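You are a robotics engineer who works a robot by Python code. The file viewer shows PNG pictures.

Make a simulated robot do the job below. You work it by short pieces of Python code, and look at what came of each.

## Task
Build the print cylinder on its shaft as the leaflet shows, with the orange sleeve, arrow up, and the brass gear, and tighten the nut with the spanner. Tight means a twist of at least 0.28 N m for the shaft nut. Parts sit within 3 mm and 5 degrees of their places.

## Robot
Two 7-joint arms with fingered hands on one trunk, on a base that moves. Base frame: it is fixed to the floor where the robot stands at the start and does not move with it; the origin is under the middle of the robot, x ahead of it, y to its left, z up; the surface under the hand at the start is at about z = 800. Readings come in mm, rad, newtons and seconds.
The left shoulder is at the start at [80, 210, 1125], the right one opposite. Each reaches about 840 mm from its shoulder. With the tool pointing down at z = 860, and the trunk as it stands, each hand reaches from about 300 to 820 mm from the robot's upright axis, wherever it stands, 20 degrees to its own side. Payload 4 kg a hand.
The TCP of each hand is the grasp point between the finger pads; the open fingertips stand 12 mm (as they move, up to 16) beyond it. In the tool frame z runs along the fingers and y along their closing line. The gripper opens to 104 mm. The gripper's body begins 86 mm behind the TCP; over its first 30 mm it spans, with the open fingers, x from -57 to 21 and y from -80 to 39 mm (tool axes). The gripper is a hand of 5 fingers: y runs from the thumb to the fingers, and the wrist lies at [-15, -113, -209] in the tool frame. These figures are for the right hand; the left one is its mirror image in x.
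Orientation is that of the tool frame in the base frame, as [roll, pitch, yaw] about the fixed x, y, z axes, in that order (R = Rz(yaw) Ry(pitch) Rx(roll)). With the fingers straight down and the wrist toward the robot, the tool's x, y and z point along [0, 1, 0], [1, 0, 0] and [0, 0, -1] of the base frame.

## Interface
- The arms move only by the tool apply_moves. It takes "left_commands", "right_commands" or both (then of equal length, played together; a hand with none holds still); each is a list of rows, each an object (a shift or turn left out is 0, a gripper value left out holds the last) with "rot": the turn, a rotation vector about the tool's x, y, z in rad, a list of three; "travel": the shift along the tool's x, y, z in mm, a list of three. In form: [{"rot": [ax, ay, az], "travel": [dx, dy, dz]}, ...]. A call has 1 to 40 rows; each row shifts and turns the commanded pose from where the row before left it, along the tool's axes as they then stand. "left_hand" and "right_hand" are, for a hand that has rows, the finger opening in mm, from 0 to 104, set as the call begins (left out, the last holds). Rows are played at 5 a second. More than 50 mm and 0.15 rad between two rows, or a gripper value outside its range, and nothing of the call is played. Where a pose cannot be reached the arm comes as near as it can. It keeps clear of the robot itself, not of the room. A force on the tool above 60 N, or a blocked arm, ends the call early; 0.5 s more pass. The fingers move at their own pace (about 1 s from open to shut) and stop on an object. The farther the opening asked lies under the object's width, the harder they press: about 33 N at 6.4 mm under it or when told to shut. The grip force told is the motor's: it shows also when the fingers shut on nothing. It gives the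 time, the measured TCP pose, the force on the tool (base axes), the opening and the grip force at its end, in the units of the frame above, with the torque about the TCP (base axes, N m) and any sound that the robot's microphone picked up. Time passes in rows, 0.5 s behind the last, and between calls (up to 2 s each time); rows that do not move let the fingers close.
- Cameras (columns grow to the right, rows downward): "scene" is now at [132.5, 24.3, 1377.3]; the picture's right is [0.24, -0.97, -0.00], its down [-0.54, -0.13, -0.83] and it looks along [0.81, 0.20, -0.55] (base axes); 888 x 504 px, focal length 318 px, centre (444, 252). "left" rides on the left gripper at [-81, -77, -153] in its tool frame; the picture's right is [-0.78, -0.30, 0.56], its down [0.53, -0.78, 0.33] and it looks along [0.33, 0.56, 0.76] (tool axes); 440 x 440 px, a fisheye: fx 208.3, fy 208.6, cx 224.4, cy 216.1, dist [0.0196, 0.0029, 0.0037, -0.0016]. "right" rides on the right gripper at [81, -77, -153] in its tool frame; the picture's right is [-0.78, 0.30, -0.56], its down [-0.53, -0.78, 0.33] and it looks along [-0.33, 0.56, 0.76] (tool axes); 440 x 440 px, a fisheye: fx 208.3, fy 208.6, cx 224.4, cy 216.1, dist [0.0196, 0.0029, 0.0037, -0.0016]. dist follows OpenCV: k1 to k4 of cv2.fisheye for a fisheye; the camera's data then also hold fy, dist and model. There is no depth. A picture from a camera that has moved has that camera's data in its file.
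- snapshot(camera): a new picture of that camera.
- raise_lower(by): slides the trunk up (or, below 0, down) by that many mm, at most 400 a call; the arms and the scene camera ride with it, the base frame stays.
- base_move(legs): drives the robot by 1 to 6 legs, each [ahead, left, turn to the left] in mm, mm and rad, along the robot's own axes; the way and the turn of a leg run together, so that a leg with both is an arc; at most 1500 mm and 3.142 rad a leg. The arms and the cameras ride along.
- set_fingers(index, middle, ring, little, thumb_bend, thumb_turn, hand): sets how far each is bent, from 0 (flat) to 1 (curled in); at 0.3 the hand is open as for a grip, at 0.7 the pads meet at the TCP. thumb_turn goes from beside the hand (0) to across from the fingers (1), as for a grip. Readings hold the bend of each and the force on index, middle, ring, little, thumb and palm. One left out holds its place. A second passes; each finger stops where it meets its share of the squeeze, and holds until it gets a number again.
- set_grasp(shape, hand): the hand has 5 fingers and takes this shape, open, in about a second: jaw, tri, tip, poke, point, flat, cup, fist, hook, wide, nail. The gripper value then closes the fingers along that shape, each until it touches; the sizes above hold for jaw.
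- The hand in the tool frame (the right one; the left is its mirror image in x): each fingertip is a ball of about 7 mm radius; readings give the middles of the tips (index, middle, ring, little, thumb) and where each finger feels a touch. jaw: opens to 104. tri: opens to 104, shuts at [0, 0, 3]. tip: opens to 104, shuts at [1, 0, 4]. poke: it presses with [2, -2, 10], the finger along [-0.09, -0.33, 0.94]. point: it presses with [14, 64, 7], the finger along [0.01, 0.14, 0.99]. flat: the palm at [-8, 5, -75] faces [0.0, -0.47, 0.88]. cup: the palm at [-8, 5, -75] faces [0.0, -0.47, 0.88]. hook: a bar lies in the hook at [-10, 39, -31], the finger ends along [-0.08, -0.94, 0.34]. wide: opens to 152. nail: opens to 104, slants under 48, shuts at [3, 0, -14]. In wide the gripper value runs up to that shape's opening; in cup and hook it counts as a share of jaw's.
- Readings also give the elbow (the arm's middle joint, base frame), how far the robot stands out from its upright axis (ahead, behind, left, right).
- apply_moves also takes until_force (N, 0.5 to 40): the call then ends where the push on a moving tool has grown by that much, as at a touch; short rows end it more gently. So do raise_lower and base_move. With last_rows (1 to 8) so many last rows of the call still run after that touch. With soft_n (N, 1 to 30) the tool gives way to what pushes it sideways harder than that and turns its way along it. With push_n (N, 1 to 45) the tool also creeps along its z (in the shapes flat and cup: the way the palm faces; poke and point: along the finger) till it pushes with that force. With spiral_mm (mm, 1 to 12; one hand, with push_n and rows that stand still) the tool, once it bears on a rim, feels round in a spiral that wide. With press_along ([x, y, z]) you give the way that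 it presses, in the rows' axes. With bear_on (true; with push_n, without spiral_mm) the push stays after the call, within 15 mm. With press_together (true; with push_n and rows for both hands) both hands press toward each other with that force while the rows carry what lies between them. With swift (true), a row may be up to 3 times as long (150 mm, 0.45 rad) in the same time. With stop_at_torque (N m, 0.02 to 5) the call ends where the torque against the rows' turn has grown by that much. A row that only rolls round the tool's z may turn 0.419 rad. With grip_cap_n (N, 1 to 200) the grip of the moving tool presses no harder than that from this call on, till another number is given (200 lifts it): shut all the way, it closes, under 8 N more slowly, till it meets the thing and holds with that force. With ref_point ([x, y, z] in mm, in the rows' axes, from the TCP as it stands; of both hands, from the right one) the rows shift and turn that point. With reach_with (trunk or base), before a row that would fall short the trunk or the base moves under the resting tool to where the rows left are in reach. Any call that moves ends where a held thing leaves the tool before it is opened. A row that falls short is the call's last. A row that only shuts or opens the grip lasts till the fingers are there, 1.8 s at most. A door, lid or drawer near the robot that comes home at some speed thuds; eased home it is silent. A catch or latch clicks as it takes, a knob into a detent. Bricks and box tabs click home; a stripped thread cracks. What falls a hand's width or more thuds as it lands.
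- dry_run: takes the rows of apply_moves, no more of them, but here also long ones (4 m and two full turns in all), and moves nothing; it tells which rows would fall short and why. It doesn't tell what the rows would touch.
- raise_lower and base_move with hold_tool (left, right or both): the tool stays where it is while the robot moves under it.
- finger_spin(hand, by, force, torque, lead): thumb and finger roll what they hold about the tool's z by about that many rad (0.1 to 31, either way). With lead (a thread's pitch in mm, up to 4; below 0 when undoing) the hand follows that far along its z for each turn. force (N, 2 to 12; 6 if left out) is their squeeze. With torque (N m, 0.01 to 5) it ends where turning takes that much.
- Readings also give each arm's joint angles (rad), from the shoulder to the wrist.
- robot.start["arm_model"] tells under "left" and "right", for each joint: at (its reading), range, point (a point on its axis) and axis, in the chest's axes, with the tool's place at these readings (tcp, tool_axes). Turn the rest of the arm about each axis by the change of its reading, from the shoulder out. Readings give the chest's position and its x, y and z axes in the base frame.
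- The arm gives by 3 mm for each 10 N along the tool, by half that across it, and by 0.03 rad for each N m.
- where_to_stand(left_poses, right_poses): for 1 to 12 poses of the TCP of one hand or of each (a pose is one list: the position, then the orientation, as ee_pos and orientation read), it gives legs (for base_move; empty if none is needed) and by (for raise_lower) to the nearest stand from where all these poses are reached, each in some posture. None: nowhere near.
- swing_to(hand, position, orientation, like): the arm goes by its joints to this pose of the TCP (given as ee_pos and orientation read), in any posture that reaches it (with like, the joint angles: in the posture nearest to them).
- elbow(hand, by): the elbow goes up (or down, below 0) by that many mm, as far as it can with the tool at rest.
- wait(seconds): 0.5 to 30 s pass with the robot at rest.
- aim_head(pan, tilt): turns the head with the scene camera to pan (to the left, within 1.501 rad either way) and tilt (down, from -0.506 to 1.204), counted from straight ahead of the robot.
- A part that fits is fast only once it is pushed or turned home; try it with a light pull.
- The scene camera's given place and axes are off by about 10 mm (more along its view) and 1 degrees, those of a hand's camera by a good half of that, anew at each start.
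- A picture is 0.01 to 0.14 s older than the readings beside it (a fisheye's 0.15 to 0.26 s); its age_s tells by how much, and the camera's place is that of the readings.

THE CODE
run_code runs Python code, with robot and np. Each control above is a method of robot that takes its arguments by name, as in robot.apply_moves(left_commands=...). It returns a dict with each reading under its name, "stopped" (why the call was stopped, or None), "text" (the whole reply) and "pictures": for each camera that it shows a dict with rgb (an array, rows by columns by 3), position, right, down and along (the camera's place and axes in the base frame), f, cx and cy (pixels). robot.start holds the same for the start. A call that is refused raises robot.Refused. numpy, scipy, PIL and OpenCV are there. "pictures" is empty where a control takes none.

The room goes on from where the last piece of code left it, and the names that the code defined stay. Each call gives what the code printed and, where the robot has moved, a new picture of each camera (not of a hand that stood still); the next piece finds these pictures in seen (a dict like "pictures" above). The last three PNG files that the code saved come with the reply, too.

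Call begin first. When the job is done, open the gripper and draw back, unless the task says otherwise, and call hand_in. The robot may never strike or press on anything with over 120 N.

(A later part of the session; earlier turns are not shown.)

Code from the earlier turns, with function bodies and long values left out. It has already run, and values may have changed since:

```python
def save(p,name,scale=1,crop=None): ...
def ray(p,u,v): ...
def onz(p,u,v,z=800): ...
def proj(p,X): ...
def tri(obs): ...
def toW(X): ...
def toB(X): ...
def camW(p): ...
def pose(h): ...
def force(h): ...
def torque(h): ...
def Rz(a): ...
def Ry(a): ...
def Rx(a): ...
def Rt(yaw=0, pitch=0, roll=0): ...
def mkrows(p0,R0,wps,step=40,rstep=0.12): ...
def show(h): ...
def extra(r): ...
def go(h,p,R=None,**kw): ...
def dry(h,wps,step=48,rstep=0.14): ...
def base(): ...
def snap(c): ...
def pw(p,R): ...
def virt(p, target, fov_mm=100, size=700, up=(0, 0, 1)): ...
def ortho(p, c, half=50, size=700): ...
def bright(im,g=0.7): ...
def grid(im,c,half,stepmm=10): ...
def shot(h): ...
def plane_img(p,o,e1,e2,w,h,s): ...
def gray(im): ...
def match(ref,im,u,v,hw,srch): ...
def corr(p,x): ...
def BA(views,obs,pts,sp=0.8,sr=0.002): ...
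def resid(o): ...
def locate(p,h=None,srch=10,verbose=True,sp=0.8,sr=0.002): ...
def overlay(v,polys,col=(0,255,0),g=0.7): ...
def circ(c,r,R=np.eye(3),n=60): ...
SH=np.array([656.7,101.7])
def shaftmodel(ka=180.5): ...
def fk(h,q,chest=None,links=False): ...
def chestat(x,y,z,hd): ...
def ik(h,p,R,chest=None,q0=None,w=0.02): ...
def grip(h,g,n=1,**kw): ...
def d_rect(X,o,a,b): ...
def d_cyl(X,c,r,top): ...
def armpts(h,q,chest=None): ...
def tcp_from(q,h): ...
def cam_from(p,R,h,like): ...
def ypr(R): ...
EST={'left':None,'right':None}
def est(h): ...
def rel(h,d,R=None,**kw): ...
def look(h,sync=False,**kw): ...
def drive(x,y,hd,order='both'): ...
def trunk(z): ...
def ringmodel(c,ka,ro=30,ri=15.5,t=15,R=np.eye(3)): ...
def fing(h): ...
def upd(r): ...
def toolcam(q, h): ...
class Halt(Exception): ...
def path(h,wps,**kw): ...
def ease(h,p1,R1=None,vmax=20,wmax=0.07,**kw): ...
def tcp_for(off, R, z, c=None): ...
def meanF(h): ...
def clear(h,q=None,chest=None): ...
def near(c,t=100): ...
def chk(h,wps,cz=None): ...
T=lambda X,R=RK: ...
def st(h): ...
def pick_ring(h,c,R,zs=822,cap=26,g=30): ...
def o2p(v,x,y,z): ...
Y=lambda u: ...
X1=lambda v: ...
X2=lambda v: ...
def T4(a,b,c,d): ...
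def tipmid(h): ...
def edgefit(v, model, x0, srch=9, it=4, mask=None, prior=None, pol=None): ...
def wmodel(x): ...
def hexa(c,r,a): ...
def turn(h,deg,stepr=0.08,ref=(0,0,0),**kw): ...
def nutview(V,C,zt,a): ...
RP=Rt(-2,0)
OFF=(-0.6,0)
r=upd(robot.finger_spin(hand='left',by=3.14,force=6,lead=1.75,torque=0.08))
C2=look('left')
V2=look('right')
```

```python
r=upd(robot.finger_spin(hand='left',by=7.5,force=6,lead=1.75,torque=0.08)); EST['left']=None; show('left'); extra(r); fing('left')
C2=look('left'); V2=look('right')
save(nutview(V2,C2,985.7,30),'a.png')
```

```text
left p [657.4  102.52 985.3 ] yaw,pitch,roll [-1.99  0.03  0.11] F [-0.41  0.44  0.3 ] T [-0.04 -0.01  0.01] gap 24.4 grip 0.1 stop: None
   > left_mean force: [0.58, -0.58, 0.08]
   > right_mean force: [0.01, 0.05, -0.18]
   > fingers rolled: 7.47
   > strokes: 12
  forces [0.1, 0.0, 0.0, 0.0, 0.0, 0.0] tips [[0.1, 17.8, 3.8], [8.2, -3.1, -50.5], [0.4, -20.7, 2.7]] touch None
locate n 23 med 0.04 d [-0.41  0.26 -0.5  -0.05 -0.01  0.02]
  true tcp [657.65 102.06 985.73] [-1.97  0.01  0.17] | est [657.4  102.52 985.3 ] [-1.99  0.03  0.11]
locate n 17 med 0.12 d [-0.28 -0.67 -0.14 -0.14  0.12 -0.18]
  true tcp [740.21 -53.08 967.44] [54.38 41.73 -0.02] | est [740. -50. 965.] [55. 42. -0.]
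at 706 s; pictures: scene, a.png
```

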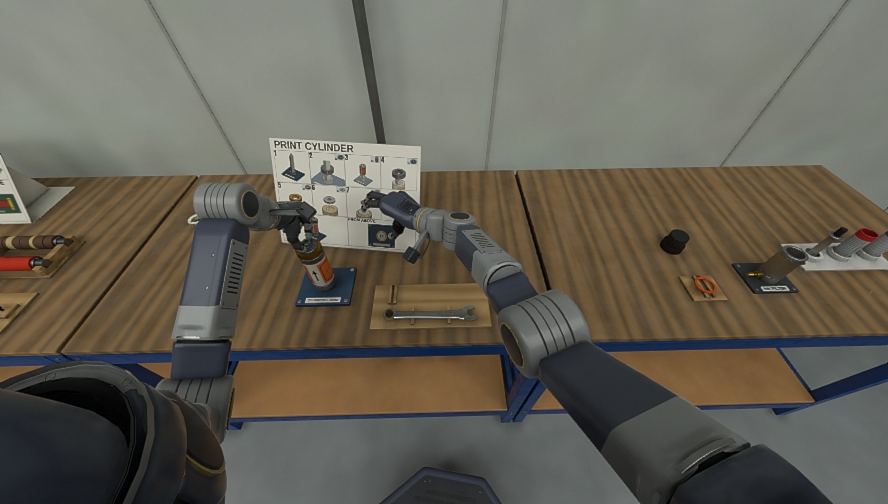

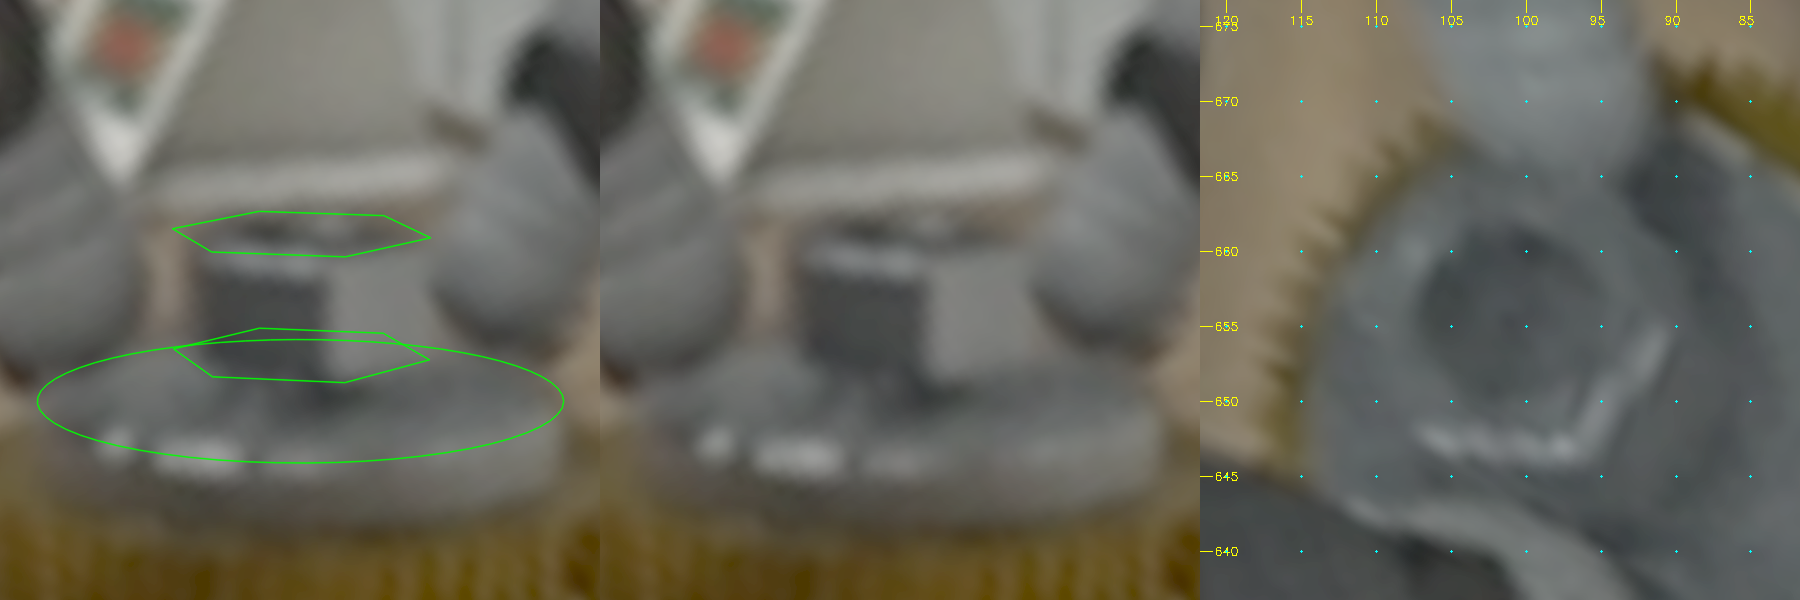

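```python
r=upd(robot.finger_spin(hand='left',by=8,force=6,lead=0.6,torque=0.08)); EST['left']=None; show('left'); extra(r); fing('left')
C2=look('left'); V2=look('right')
save(nutview(V2,C2,983.2,30),'a.png')
```

```text
left p [656.22 100.72 984.2 ] yaw,pitch,roll [-1.99  0.03  0.11] F [-0.09 -0.49  0.9 ] T [-0.   -0.03 -0.02] gap 23.7 grip 0.2 stop: None
   > left_mean force: [1.16, -0.73, 0.02]
   > left_touch: [[-3.9, 19.2, 12.8], -, -, -, -]
   > right_mean force: [0.05, -0.03, -0.15]
   > fingers rolled: 7.959
   > strokes: 13
  forces [1.0, 0.0, 0.0, 0.1, 0.0, 0.0] tips [[-0.9, 16.8, 4.4], [9.1, -3.4, -51.0], [0.4, -20.7, 2.7]] touch [[-3.9, 19.2, 12.8], None, None, None, None]
locate n 23 med 0.03 d [-0.33 -0.32  0.34 -0.05  0.02 -0.05]
  true tcp [657.22 101.9  985.03] [-2.    0.03  0.16] | est [656.22 100.72 984.2 ] [-1.99  0.03  0.11]
locate n 17 med 0.11 d [-0.25 -0.71 -0.18 -0.13  0.11 -0.19]
  true tcp [740.01 -53.19 967.48] [54.39 41.72 -0.01] | est [740. -50. 965.] [55. 42. -0.]
at 734 s; pictures: scene, a.png
```

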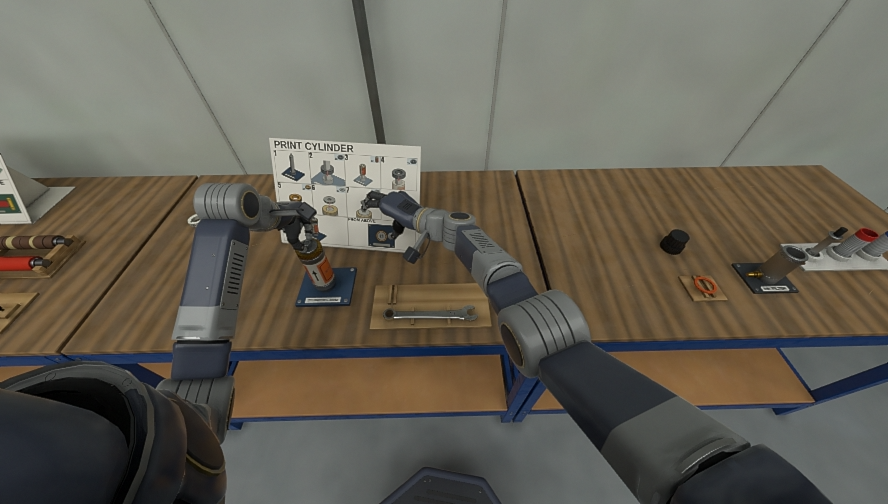

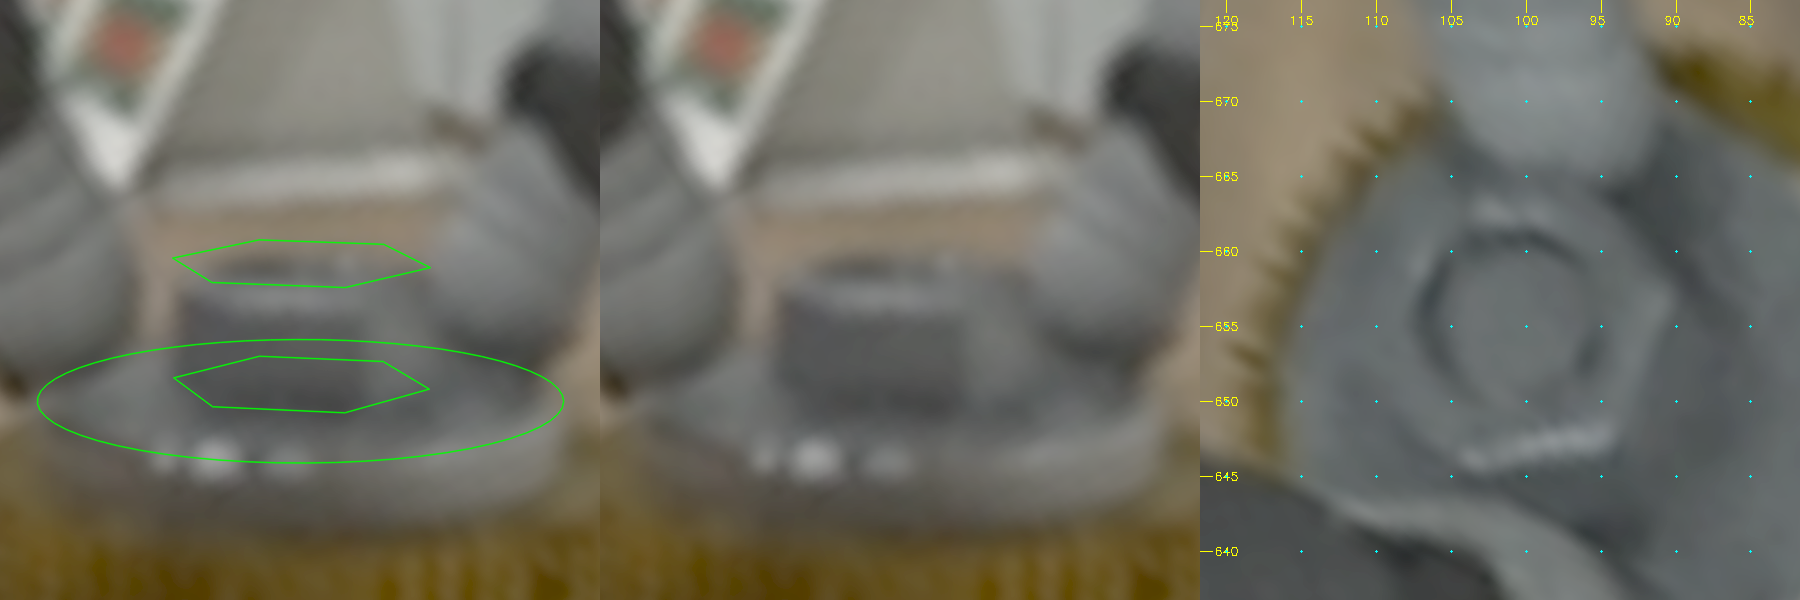

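```python
r=upd(robot.finger_spin(hand='left',by=4,force=6,lead=0.1,torque=0.06)); EST['left']=None; show('left'); extra(r); fing('left')
C2=look('left'); V2=look('right')
save(nutview(V2,C2,982,30),'a.png')
```

```text
left p [656.88 101.48 986.9 ] yaw,pitch,roll [-2.05 -0.26 -0.06] F [-0.68  0.73 -0.7 ] T [0.01 0.04 0.  ] gap 21.3 grip 0.0 stop: None
   > left_mean force: [1.35, -0.79, 0.93]
   > right_mean force: [-0.04, 0.02, -0.07]
   > fingers rolled: 3.962
   > strokes: 10
  forces [0.1, 0.0, 0.1, 0.1, 0.0, 0.1] tips [[-0.8, 18.1, 5.0], [7.8, -2.9, -50.5], [0.4, -20.7, 2.7]] touch None
locate n 23 med 0.03 d [-0.11 -0.08 -0.33 -0.02  0.04  0.01]
  true tcp [657.04 102.29 985.78] [-2.03 -0.14 -0.  ] | est [656.88 101.48 986.9 ] [-2.05 -0.26 -0.06]
locate n 17 med 0.1 d [-0.34 -0.58 -0.05 -0.14  0.12 -0.18]
  true tcp [740.25 -53.03 967.4 ] [54.38 41.72 -0.02] | est [740. -50. 965.] [55. 42. -0.]
at 757 s; pictures: scene, a.png
```

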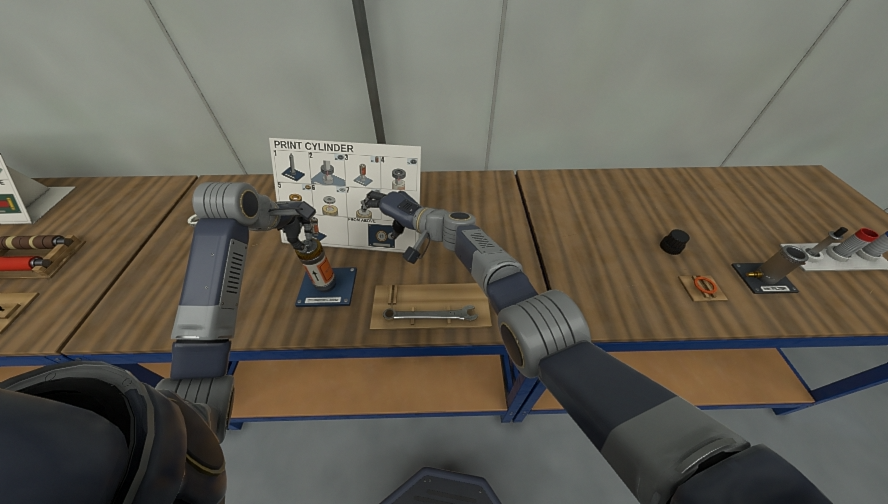

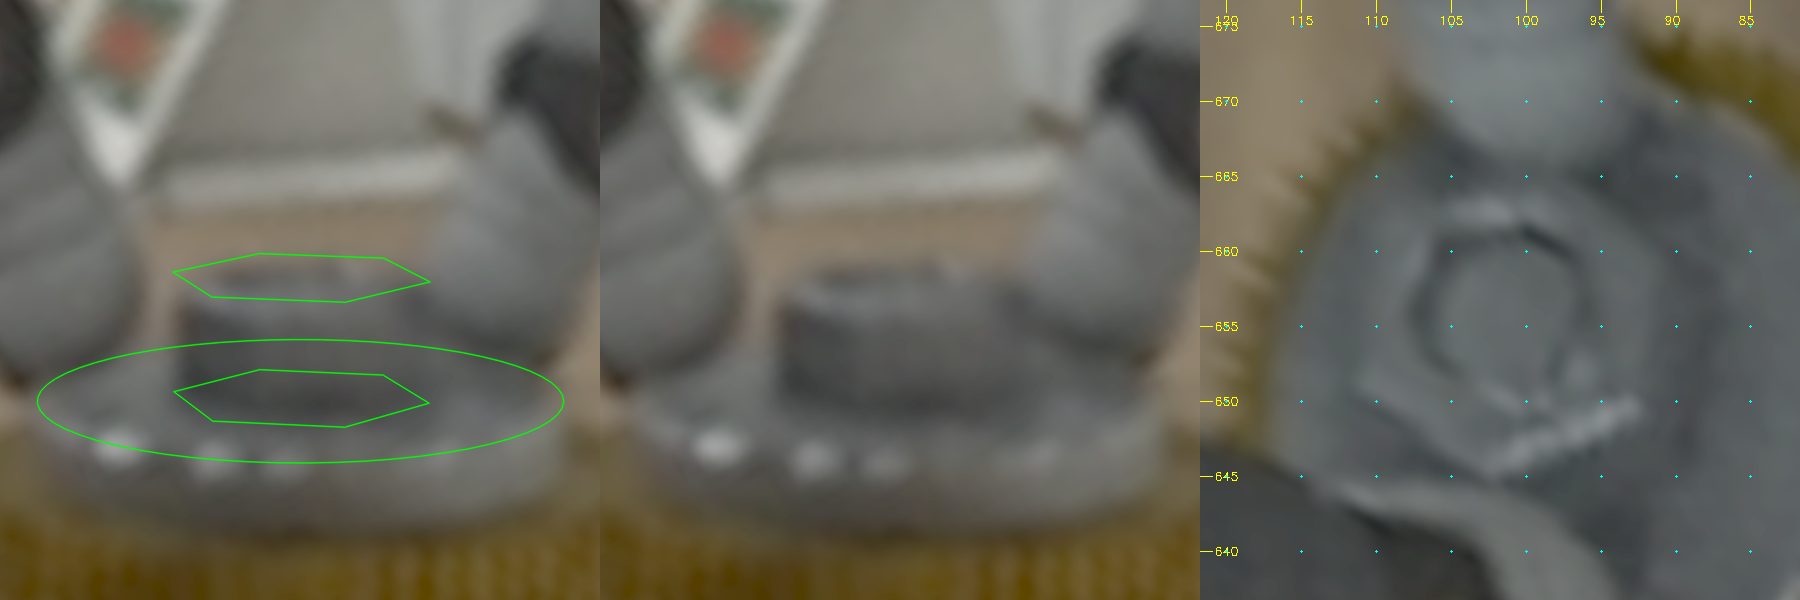

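```python
grip('left',40,3)
rel('left',[0,0,30],step=8,tail=3,quiet=True)
C2=look('left',True); V2=look('right')
save(nutview(V2,C2,981.8,-2),'a.png')
ease('right',[620,-250,1050],Rt(10,10),vmax=30,wmax=.1,quiet=True)
ease('left',[600,250,1100],Rt(-10,5),vmax=30,quiet=True)
drive(55,50,0)
r=upd(robot.aim_head(pan=-0.05,tilt=0.85))
show('right'); show('left')
sg=np.array([558.4,-182.])
chk('right',[([*sg,900],Rt(0,0)),([*sg,819],Rt(0,0))]+[([*(SH+(Rz(a)@[0,-105,0])[:2]),980],Rt(a,0)) for a in (40,0,-45)])
```

```text
locate n 24 med 0.04 d [ 0.02 -0.33  0.31 -0.03  0.06  0.  ]
  true tcp [ 658.42  101.88 1017.08] [-2.08 -0.13 -0.03] | est [ 657.01  101.33 1017.1 ] [-2.05 -0.15 -0.06]
locate n 17 med 0.1 d [-0.24 -0.46 -0.02 -0.14  0.12 -0.17]
  true tcp [740.36 -53.17 967.23] [54.36 41.72 -0.  ] | est [740. -50. 965.] [55. 42. -0.]
stopped None
base (array([  54.55,   54.11, 1278.6 ]), np.float64(0.13797462699605365))
right p [ 616.86   95.59 1052.3 ] yaw,pitch,roll [19.7   9.83  0.12] F [0.29 0.27 0.  ] T [0.   0.   0.01] gap 78.4 grip 0.1 stop: None
left p [ 509.61  588.73 1099.8 ] yaw,pitch,roll [0.41 4.96 0.  ] F [ 0.06 -0.5   0.7 ] T [-0.   -0.01  0.  ] gap 38.3 grip 0.1 stop: None
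[ 558. -182.  900.] 0.0 [ 0.28  0.21 -0.18  1.74  0.1  -1.3  -0.09] {}
[ 558. -182.  819.] 0.0 [ 0.29  0.13 -0.18  1.54  0.1  -1.03 -0.12] {'bench': (91, 'hand'), 'tray': (63, 'hand')}
[724.  21. 980.] 0.0 [-0.1   0.98 -0.19  0.85  0.45 -1.24 -0.46] {}
[657.  -3. 980.] 0.0 [-0.21  0.7  -0.18  1.35 -0.11 -1.44  0.37] {}
[582.  27. 980.] 0.0 [-0.48  0.72 -0.21  1.32 -0.53 -1.89  1.23] {}
at 770 s; pictures: scene, right, left, a.png
```

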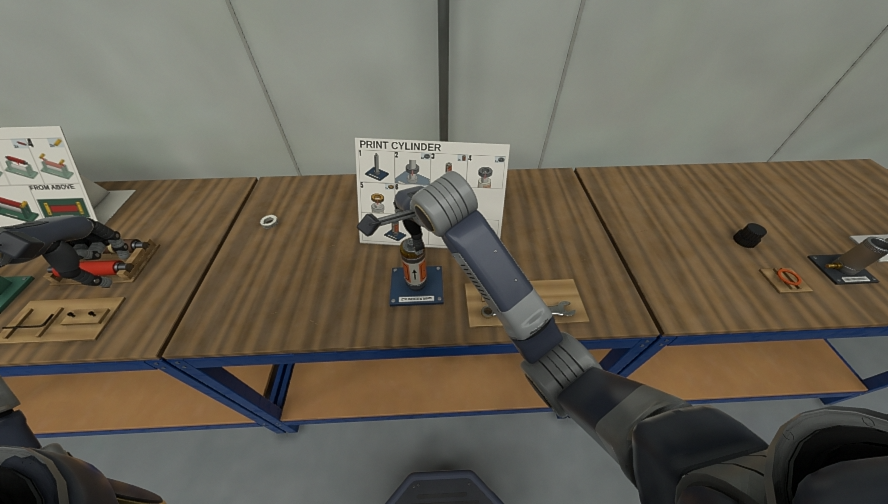

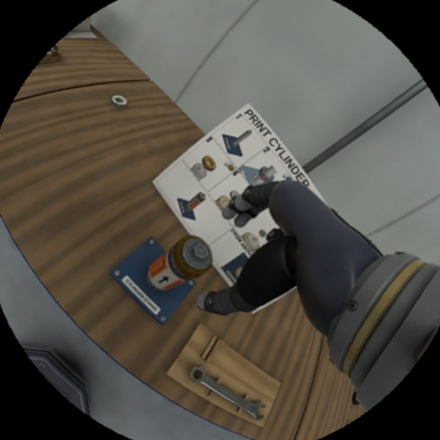

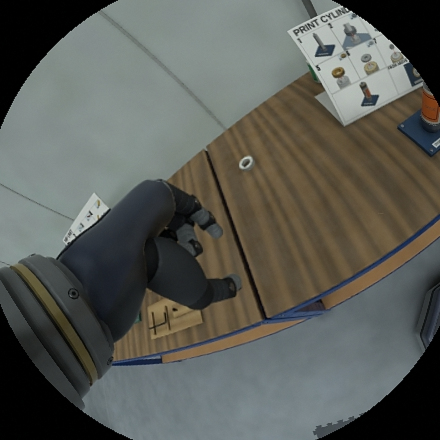

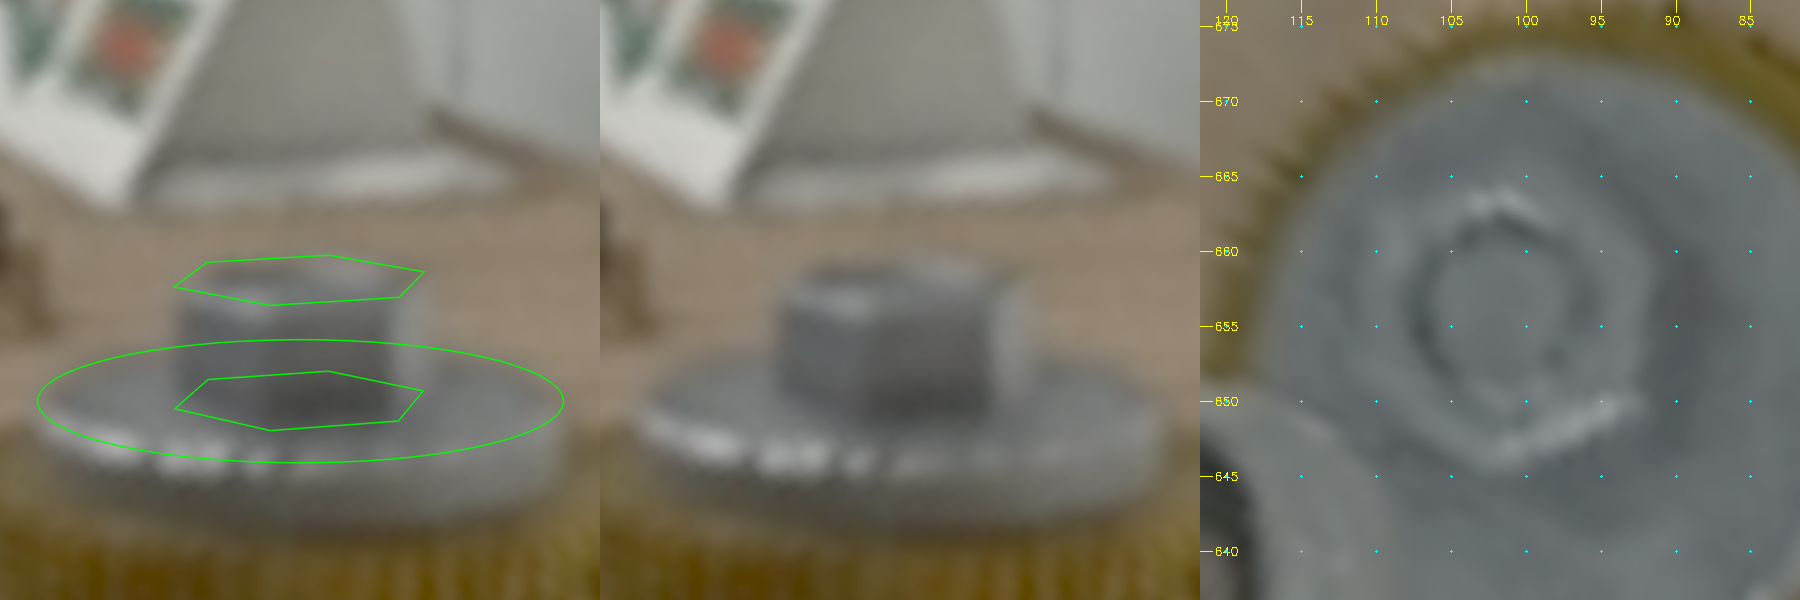

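```python
ease('right',[570,-150,1030],Rt(0,0),vmax=30,hand=40,quiet=True)
sg=np.array([558.6,-183.])
ease('right',[*sg,850],Rt(0,0),vmax=25,tail=3); st('right'); fing('right')
K1=look('right',True)
save(grid(bright(ortho(K1,[559,-180,822],140,1680),0.6),[559,-180],140,10)[600:1080],'a.png')
save(grid(bright(ortho(K1,[559.3,-77,824.7],25,750),0.6),[559.3,-77],25,5),'b.png')
```

```text
right p [ 559.05 -181.9   852.3 ] yaw,pitch,roll [ 0.18 -0.09 -0.17] F [-0.36 -0.06 -0.7 ] T [ 0.02 -0.01  0.  ] gap 40.3 grip 0.0 stop: None
   > left_mean force: [0.47, -0.04, 0.07]
   > right_mean force: [-0.28, -0.16, 0.05]
   > right joints allow a turn about the tool's z of: [3.142, -3.142]
  q [0.342, 0.154, -0.243, 1.634, 0.098, -1.14, -0.103] {'tray': (96, 'hand')} chest z 1277.5
  forces [0.1, 0.0, 0.1, 0.0, 0.0, 0.0] tips [[8.8, 26.6, 3.7], [-8.1, 27.5, 4.2], [-0.6, -27.7, 3.4]] touch None
locate n 13 med 0.09 d [-0.56 -0.77  0.38  0.15 -0.1  -0.01]
  true tcp [ 559.34 -182.28  851.21] [ 0.25 -0.08 -0.17] | est [ 558.6 -183.   850. ] [-0. -0.  0.]
at 777 s; pictures: scene, right, a.png, b.png
```

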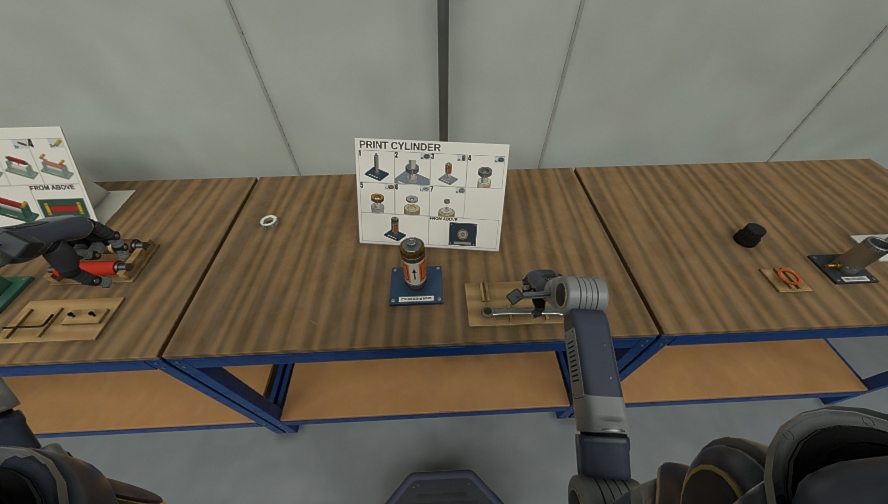

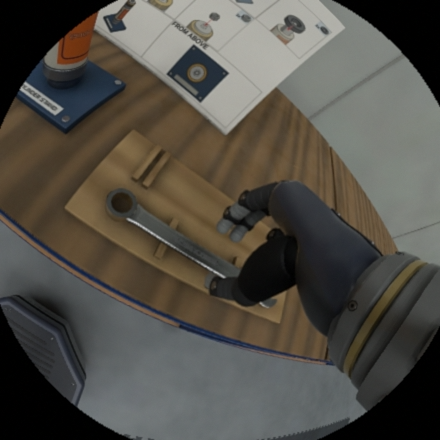

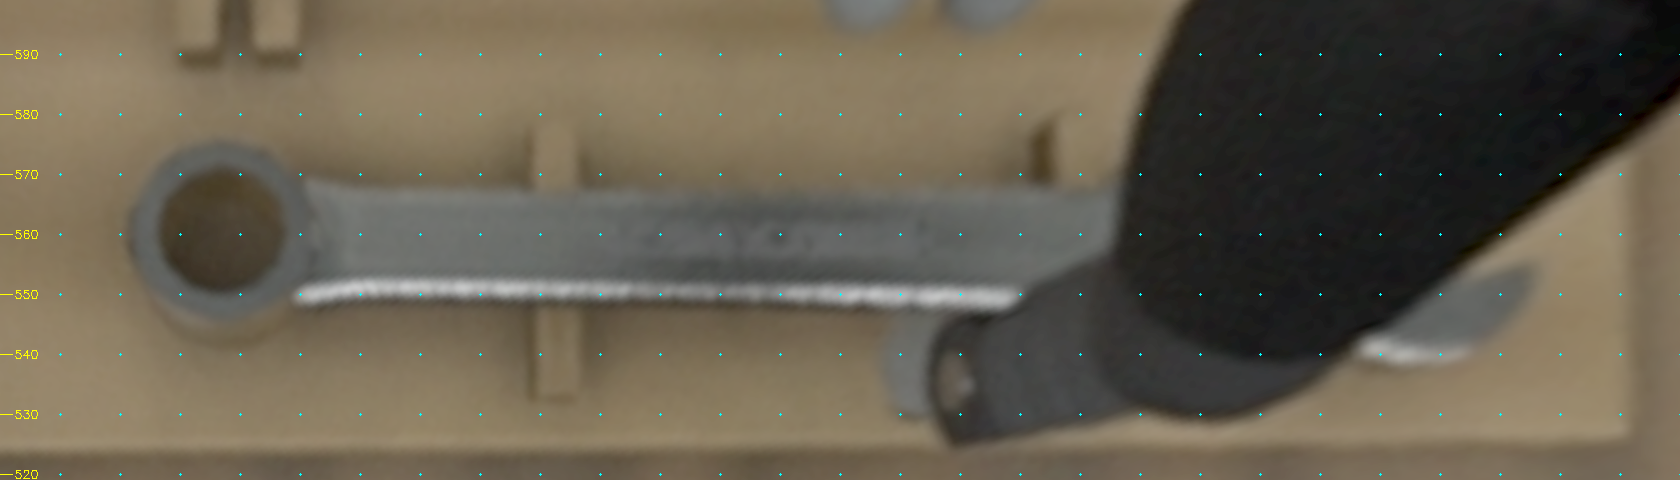

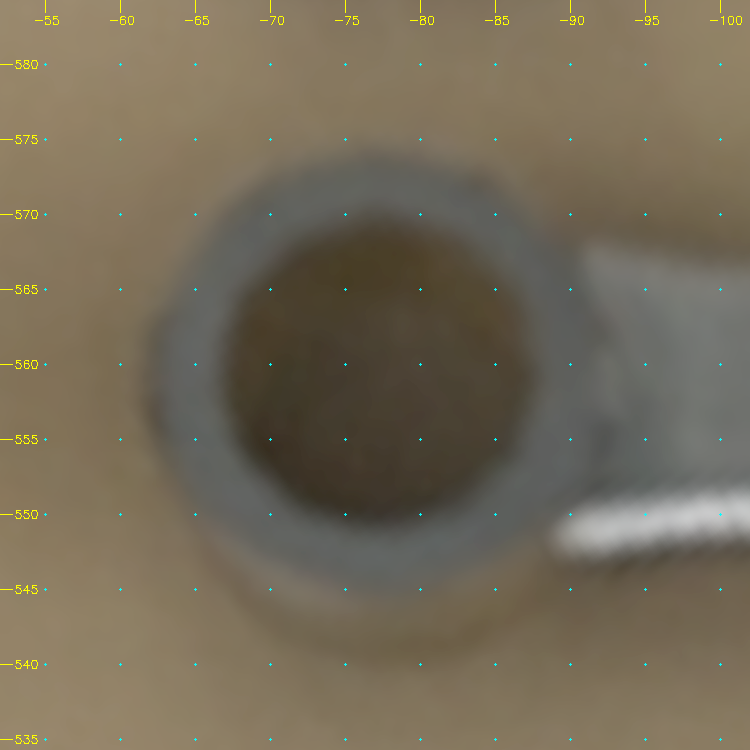

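```python
ease('right',[560,-260,1050],Rt(0,5),vmax=30,quiet=True)
drive(55,-90,-10)
r=upd(robot.aim_head(pan=0.2,tilt=0.85))
show('right'); show('left')
chk('left',[([520,0,1080],Rt(0,0)),([*sg,900],Rt(0,0)),([*sg,819],Rt(0,0))]+[([*(SH+(Rz(a)@[-3,94,0])[:2]),980],Rt(a,0)) for a in (10,-20,-50)])
r=upd(robot.set_grasp(shape='tri',hand='left'))
ease('left',[540,-100,1060],Rt(0,0),vmax=35,hand=40,quiet=True)
ease('left',[*sg,850],Rt(0,0),vmax=25,tail=3); st('left'); fing('left')
K1=look('left',True)
save(grid(bright(ortho(K1,[559,-180,822],140,1680),0.6),[559,-180],140,10)[600:1080],'a.png')
save(grid(bright(ortho(K1,[561,-278,821.7],30,900),0.6),[561,-278],30,5),'b.png')
```

```text
stopped None
base (array([  56.56,  -93.53, 1277.7 ]), np.float64(-10.186913868762618))
right p [ 496.42 -491.21 1049.1 ] yaw,pitch,roll [-10.58   4.79  -0.11] F [0.36 0.34 0.1 ] T [ 0.04 -0.01  0.  ] gap 40.3 grip 0.1 stop: None
left p [ 598.05  352.56 1098.8 ] yaw,pitch,roll [-9.91  5.08  0.06] F [-0.18 -1.27 -0.9 ] T [-0.   -0.01 -0.04] gap 38.3 grip 0.1 stop: None
[ 520    0 1080] 0.0 [ 0.68  0.88 -1.02  2.14  0.43 -1.99  0.86] {}
[ 559. -183.  900.] 0.0 [ 0.16  0.74 -1.24  1.45  0.09 -1.5   1.24] {}
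[ 559. -183.  819.] 0.0 [ 0.15  0.65 -1.3   1.26  0.   -1.28  1.32] {'bench': (90, 'hand'), 'tray': (63, 'hand')}
[637. 194. 980.] 0.0 [ 1.16  0.79 -1.09  1.65  0.47 -1.38  0.44] {'shaft': (99, 'hand')}
[686. 191. 980.] 0.0 [ 1.05  0.93 -0.98  1.32  0.91 -1.23 -0.24] {'shaft': (99, 'hand')}
[727. 164. 980.] 0.0 [ 0.81  1.1  -0.84  0.85  1.25 -1.31 -0.93] {'shaft': (99, 'hand')}
left p [ 558.99 -181.4   846.5 ] yaw,pitch,roll [0.01 0.21 0.11] F [-0.35  0.08  0.5 ] T [-0.01  0.02  0.  ] gap 39.7 grip 0.0 stop: None
   > left_mean force: [0.16, 0.23, -0.04]
   > right_mean force: [-0.27, -0.19, 0.2]
   > left joints allow a turn about the tool's z of: [2.618, -1.745]
  q [0.14, 0.597, -1.162, 1.361, -0.058, -1.363, 1.206] {'tray': (93, 'hand')} chest z 1279.1
  forces [0.0, 0.1, 0.0, 0.0, 0.0, 0.0] tips [[-8.1, 27.2, 4.3], [8.4, 27.8, 4.1], [-0.6, -27.9, 3.0]] touch None
locate n 19 med 0.02 d [ 0.12 -0.14 -0.5  -0.04 -0.04  0.02]
  true tcp [ 558.59 -180.76  847.51] [0.04 0.11 0.11] | est [ 558.6 -183.   850. ] [-0. -0.  0.]
at 794 s; pictures: scene, right, left, a.png, b.png
```

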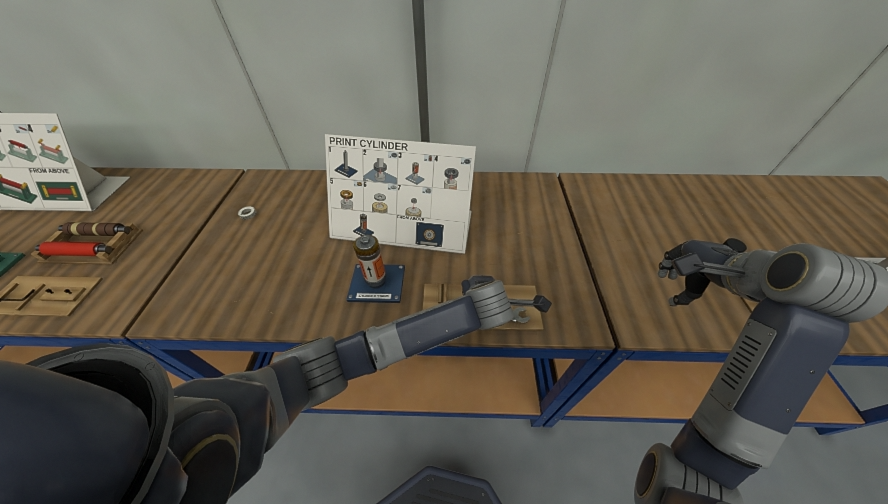

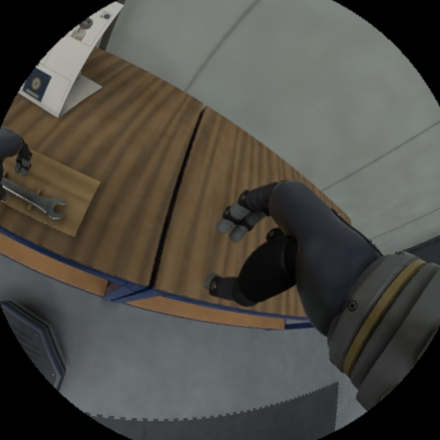

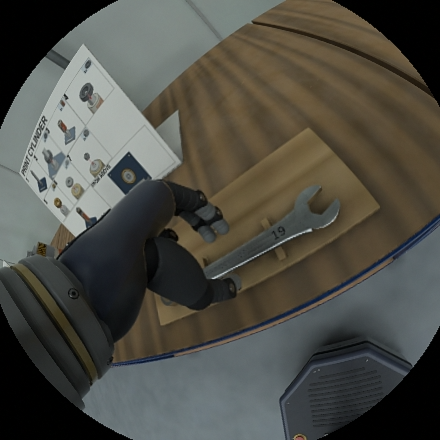

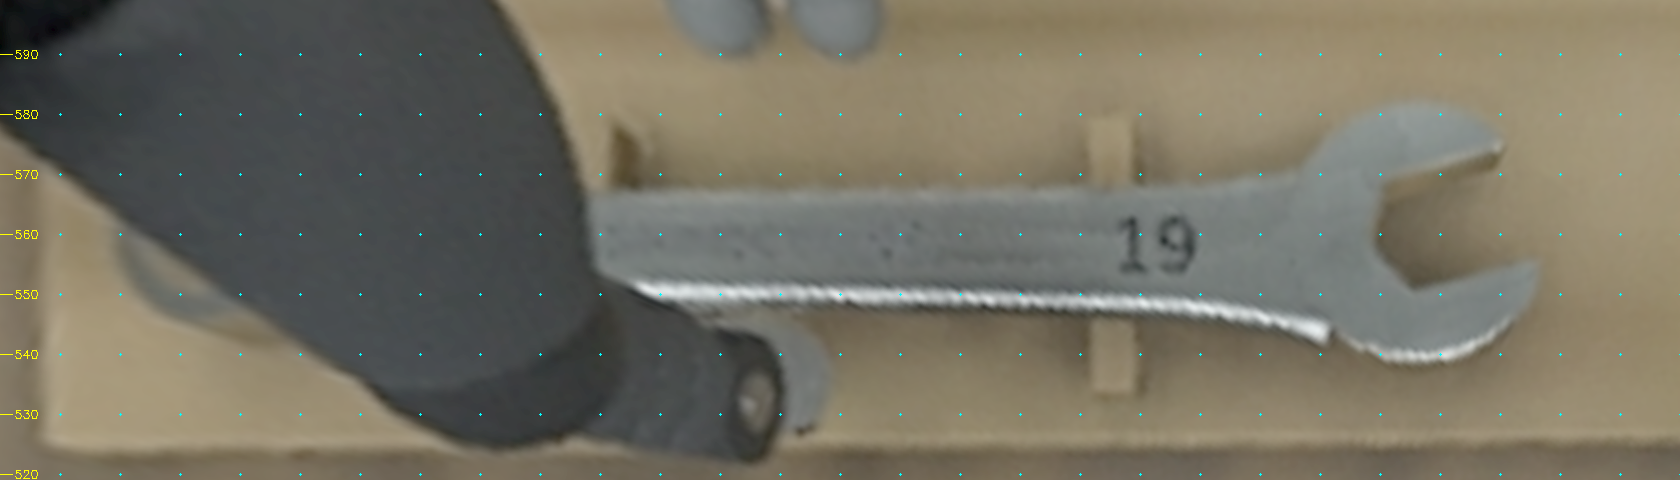

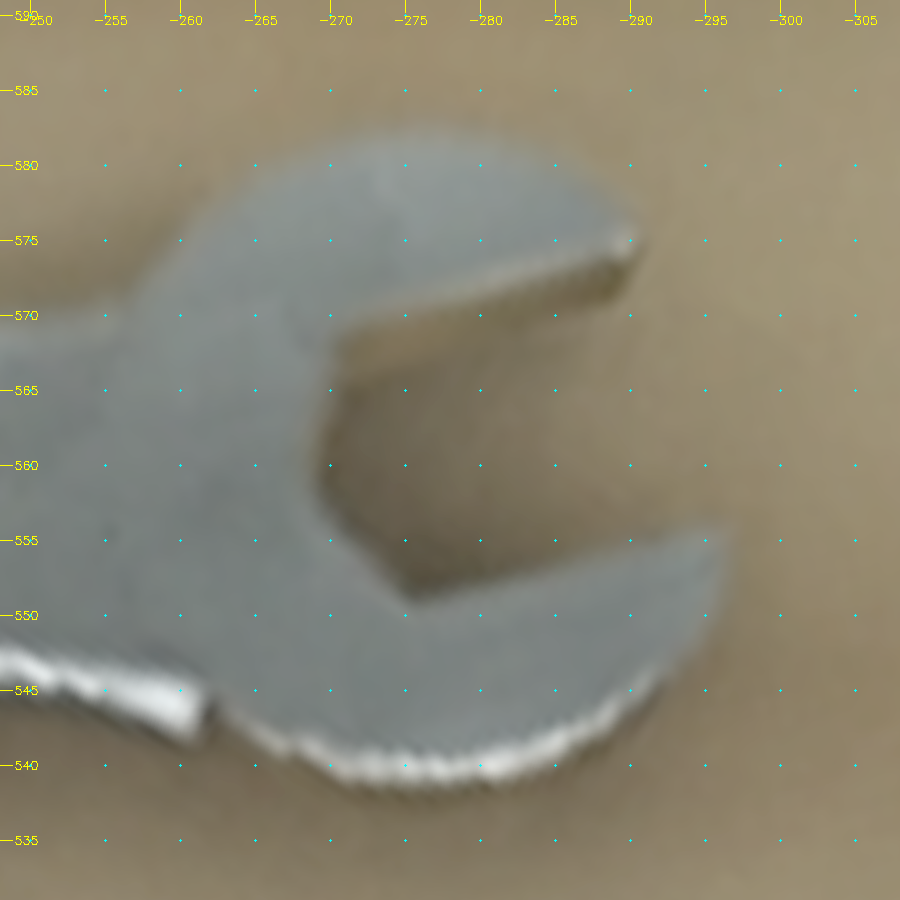

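```python
sg=np.array([558.4,-183.5])
go('left',[*sg,832],Rt(0,0),step=6,tail=2,quiet=True)
K1=look('left',True)
r=go('left',[*sg,821.3],Rt(0,0),step=1.5,until_force=3,tail=2); fing('left')
K2=look('left',True)
r=grip('left',0,8,grip_cap_n=30); show('left'); fing('left')
K3=look('left'); 
rel('left',[0,0,8],step=2,tail=4); fing('left')
K4=look('left')
save(np.vstack([grid(bright(ortho(toolcam(b,'left'),[0,-55,0.3],75,1350),0.6),[0,-55],75,10)[380:930] for b in (K2,K3,K4)]),'a.png')
```

```text
locate n 21 med 0.03 d [ 0.41  0.68 -1.45 -0.04 -0.07 -0.02]
  true tcp [ 557.47 -184.02  832.07] [0.05 0.07 0.12] | est [ 558.4 -183.5  832. ] [ 0. -0.  0.]
left p [ 559.  -183.6  822.5] yaw,pitch,roll [ 0.01 -0.49  0.06] F [ 0.    0.14 -0.8 ] T [-0.03 -0.01  0.02] gap 39.7 grip 0.0 stop: None
   > left_mean force: [-0.01, -0.17, 0.52]
   > right_mean force: [0.18, 0.25, 0.01]
   > left joints allow a turn about the tool's z of: [2.443, -1.571]
  forces [0.0, 0.0, 0.0, 0.0, 0.0, 0.0] tips [[-8.1, 27.2, 4.3], [8.4, 27.8, 4.1], [-0.6, -27.9, 3.0]] touch None
locate n 21 med 0.03 d [ 0.29  0.37 -0.32 -0.01  0.06 -0.02]
  true tcp [ 558.87 -183.11  823.44] [ 0.02 -0.45  0.17] | est [ 558.4 -183.5  821.3] [ 0. -0.  0.]
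left p [ 559.15 -183.32  822.1 ] yaw,pitch,roll [ 0.01 -0.49  0.06] F [-0.03 -0.85 -0.1 ] T [-0.01  0.01  0.06] gap 11.7 grip 30.2 stop: None
  forces [15.4, 14.1, 0.1, 0.0, 29.4, 0.0] tips [[-12.2, 11.5, 3.4], [10.0, 13.4, 3.8], [0.4, -16.7, 3.2]] touch [[-12.1, 8.3, 3.3], [9.8, 8.8, 4.1], None, None, [-0.5, -11.4, 2.4]]
locate n 21 med 0.03 d [ 0.41  0.35 -0.42  0.    0.07 -0.01]
  true tcp [ 558.94 -183.01  823.  ] [ 0.01 -0.44  0.19] | est [ 558.87 -183.11  823.44] [ 0.02 -0.45  0.17]
left p [ 558.8 -183.1  831.1] yaw,pitch,roll [ 0.01 -0.49  0.06] F [ 0.31  0.84 -2.  ] T [ 0.01  0.01 -0.01] gap 11.8 grip 30.4 stop: None
   > left_mean force: [0.24, 0.22, -1.65]
   > left_touch: [[-7.7, 8.9, 4.2], [9.9, 6.8, 2.8], -, -, [-0.9, -11.5, 3.6]]
   > right_mean force: [0.24, 0.04, 0.18]
   > left joints allow a turn about the tool's z of: [2.618, -1.571]
  forces [14.8, 12.9, 0.1, 0.1, 27.6, 0.0] tips [[-8.0, 13.0, 3.9], [10.2, 11.8, 4.1], [-1.0, -15.9, 2.7]] touch [[-7.7, 8.9, 4.2], [9.9, 6.8, 2.8], None, None, [-0.9, -11.5, 3.6]]
locate n 21 med 0.03 d [-0.74  0.4  -0.37 -0.03 -0.07 -0.07]
  true tcp [ 558.75 -183.17  831.31] [ 0.03 -0.47  0.15] | est [ 558.87 -183.11  831.44] [ 0.02 -0.45  0.17]
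at 802 s; pictures: scene, left, a.png
```

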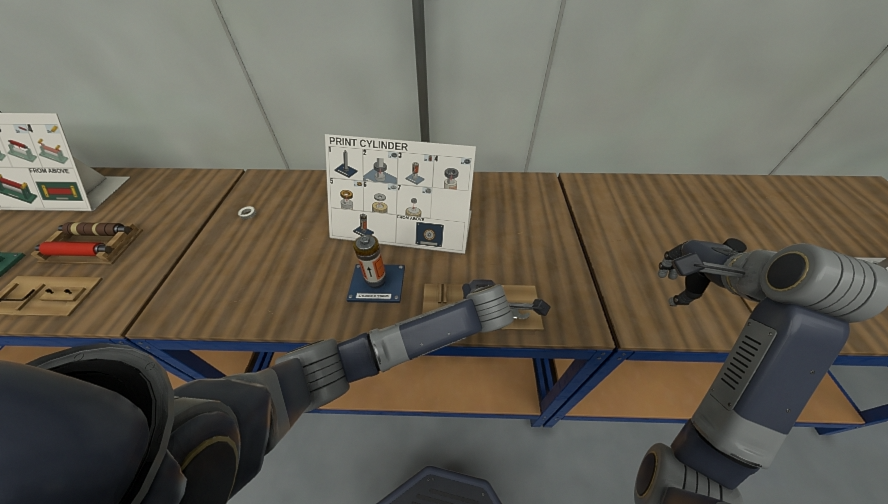

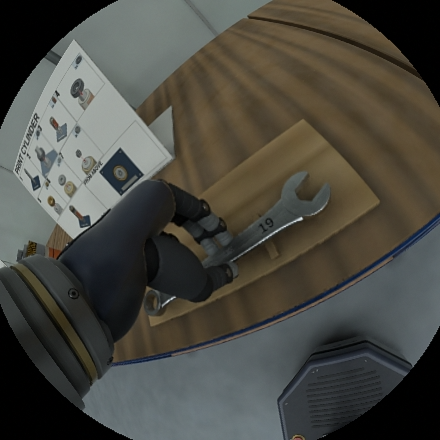

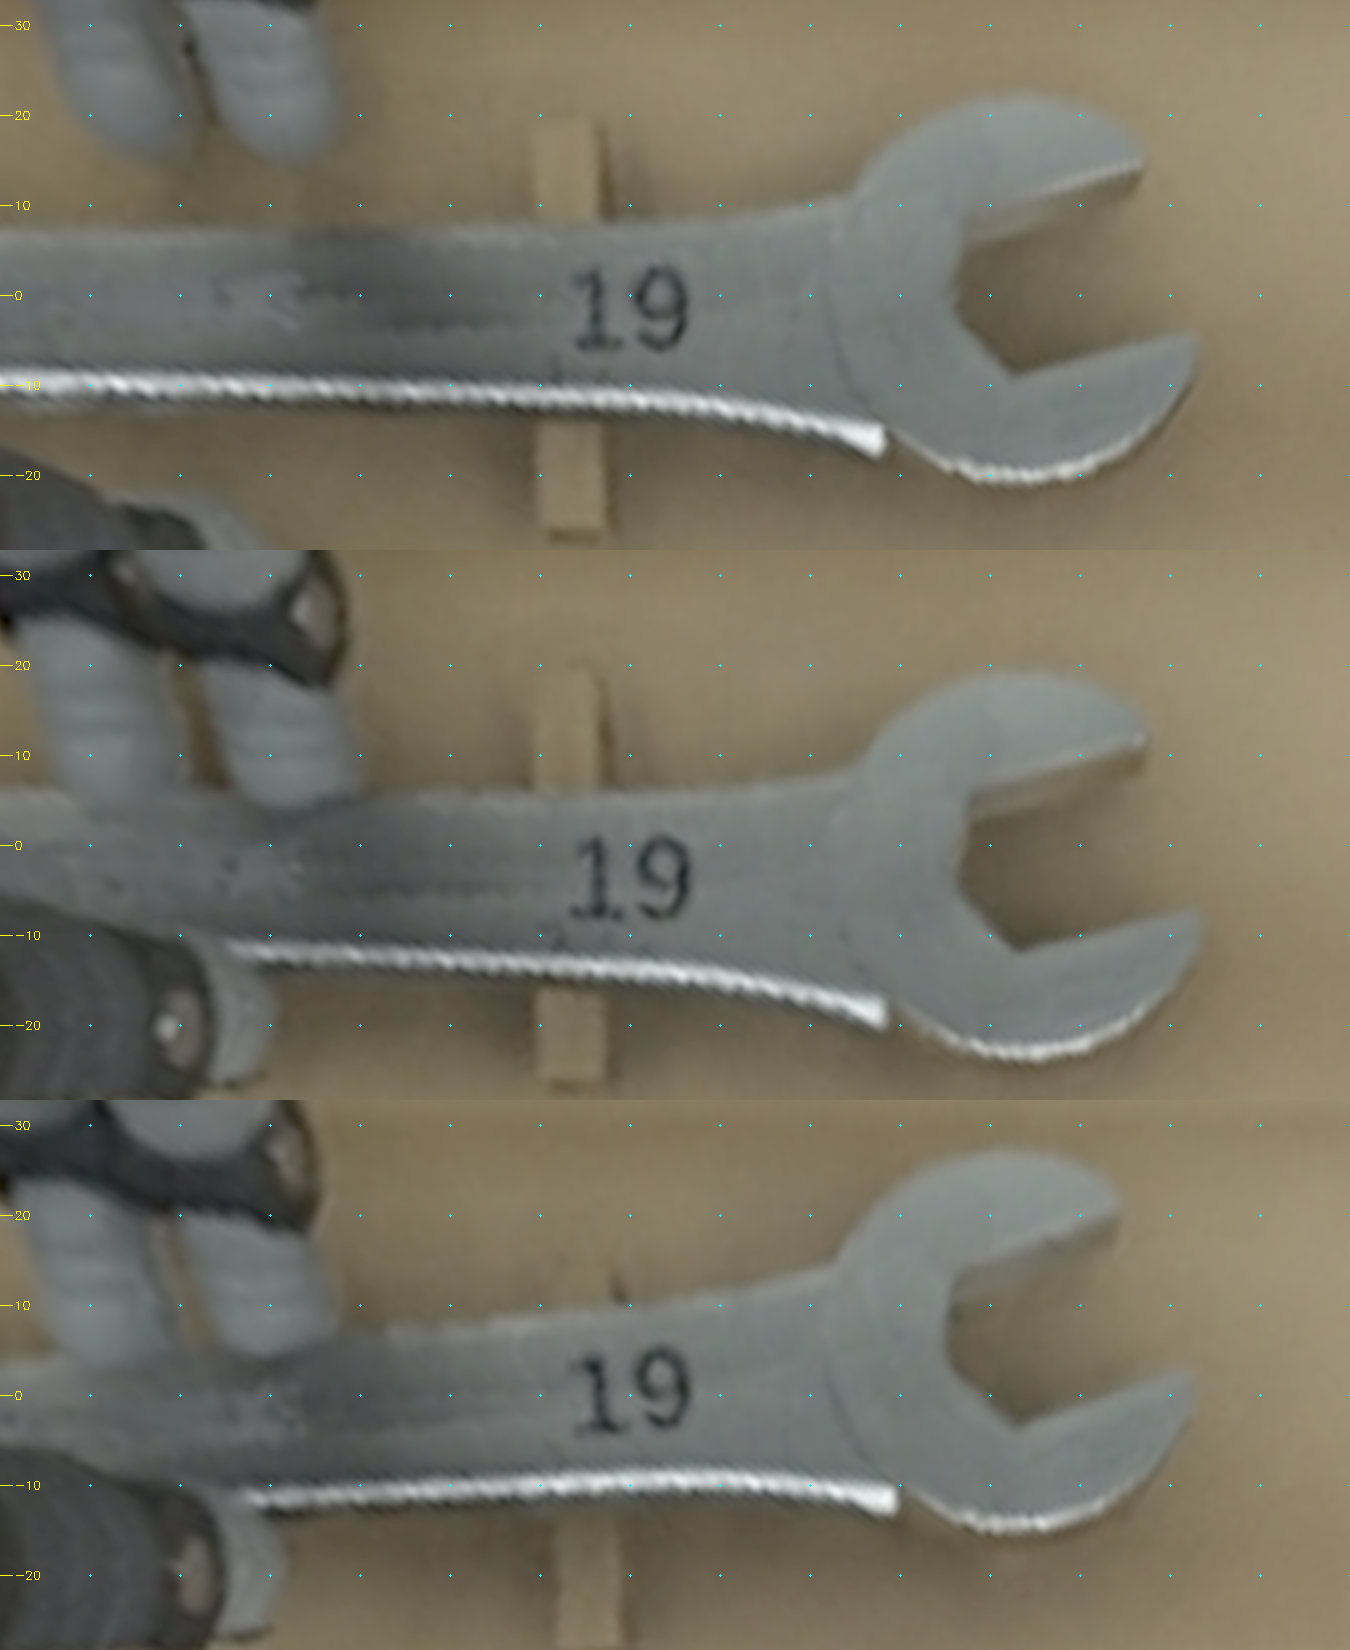

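```python
r=upd(robot.wait(seconds=4)); fing('left')
K5=look('left')
ease('left',[556,-183,870],Rt(0,0),vmax=8,quiet=True); fing('left')
K6=look('left')
save(np.vstack([grid(bright(ortho(toolcam(b,'left'),[0,-55,0],75,1350),0.6),[0,-55],75,10)[330:880] for b in (K5,K6)]),'a.png')
```

```text
forces [14.1, 15.4, 0.0, 0.0, 29.5, 0.0] tips [[-8.0, 13.0, 3.9], [9.4, 7.8, 2.2], [-7.0, -17.2, 3.2]] touch [[-9.1, 9.1, 4.4], [7.4, 4.4, 1.5], None, None, [-6.3, -12.7, 3.0]]
locate n 21 med 0.02 d [-0.78  0.34 -0.36 -0.01 -0.06 -0.06]
  true tcp [ 558.82 -183.18  831.24] [ 0.04 -0.47  0.15] | est [ 558.87 -183.11  831.44] [ 0.02 -0.45  0.17]
Traceback (most recent call last):
  File "code102", line 4, in <module>
    ease('left',[556,-183,870],Rt(0,0),vmax=8,quiet=True); fing('left')
    ~~~~^^^^^^^^^^^^^^^^^^^^^^^^^^^^^^^^^^^^^^^^^^^^^^^^^
  File "code30", line 8, in ease
    return path(h,[(p+(p1-p)*t,R@Rot.from_rotvec(rv*t).as_matrix()) for t in s],step=50,rstep=.15,**kw)
  File "code28", line 6, in path
    if r['stopped'] and not('as much as was asked' in r['stopped'] or 'stop_at_torque' in kw or 'spiral_mm' in kw): raise Halt(r['stopped'])
                                                                                                                    ^^^^^^^^^^^^^^^^^^^^^^^^
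Halt: stopped in row 4 (left hand): the held thing left the tool; the commanded pose is now the measured one
at 807 s; pictures: scene, left
```

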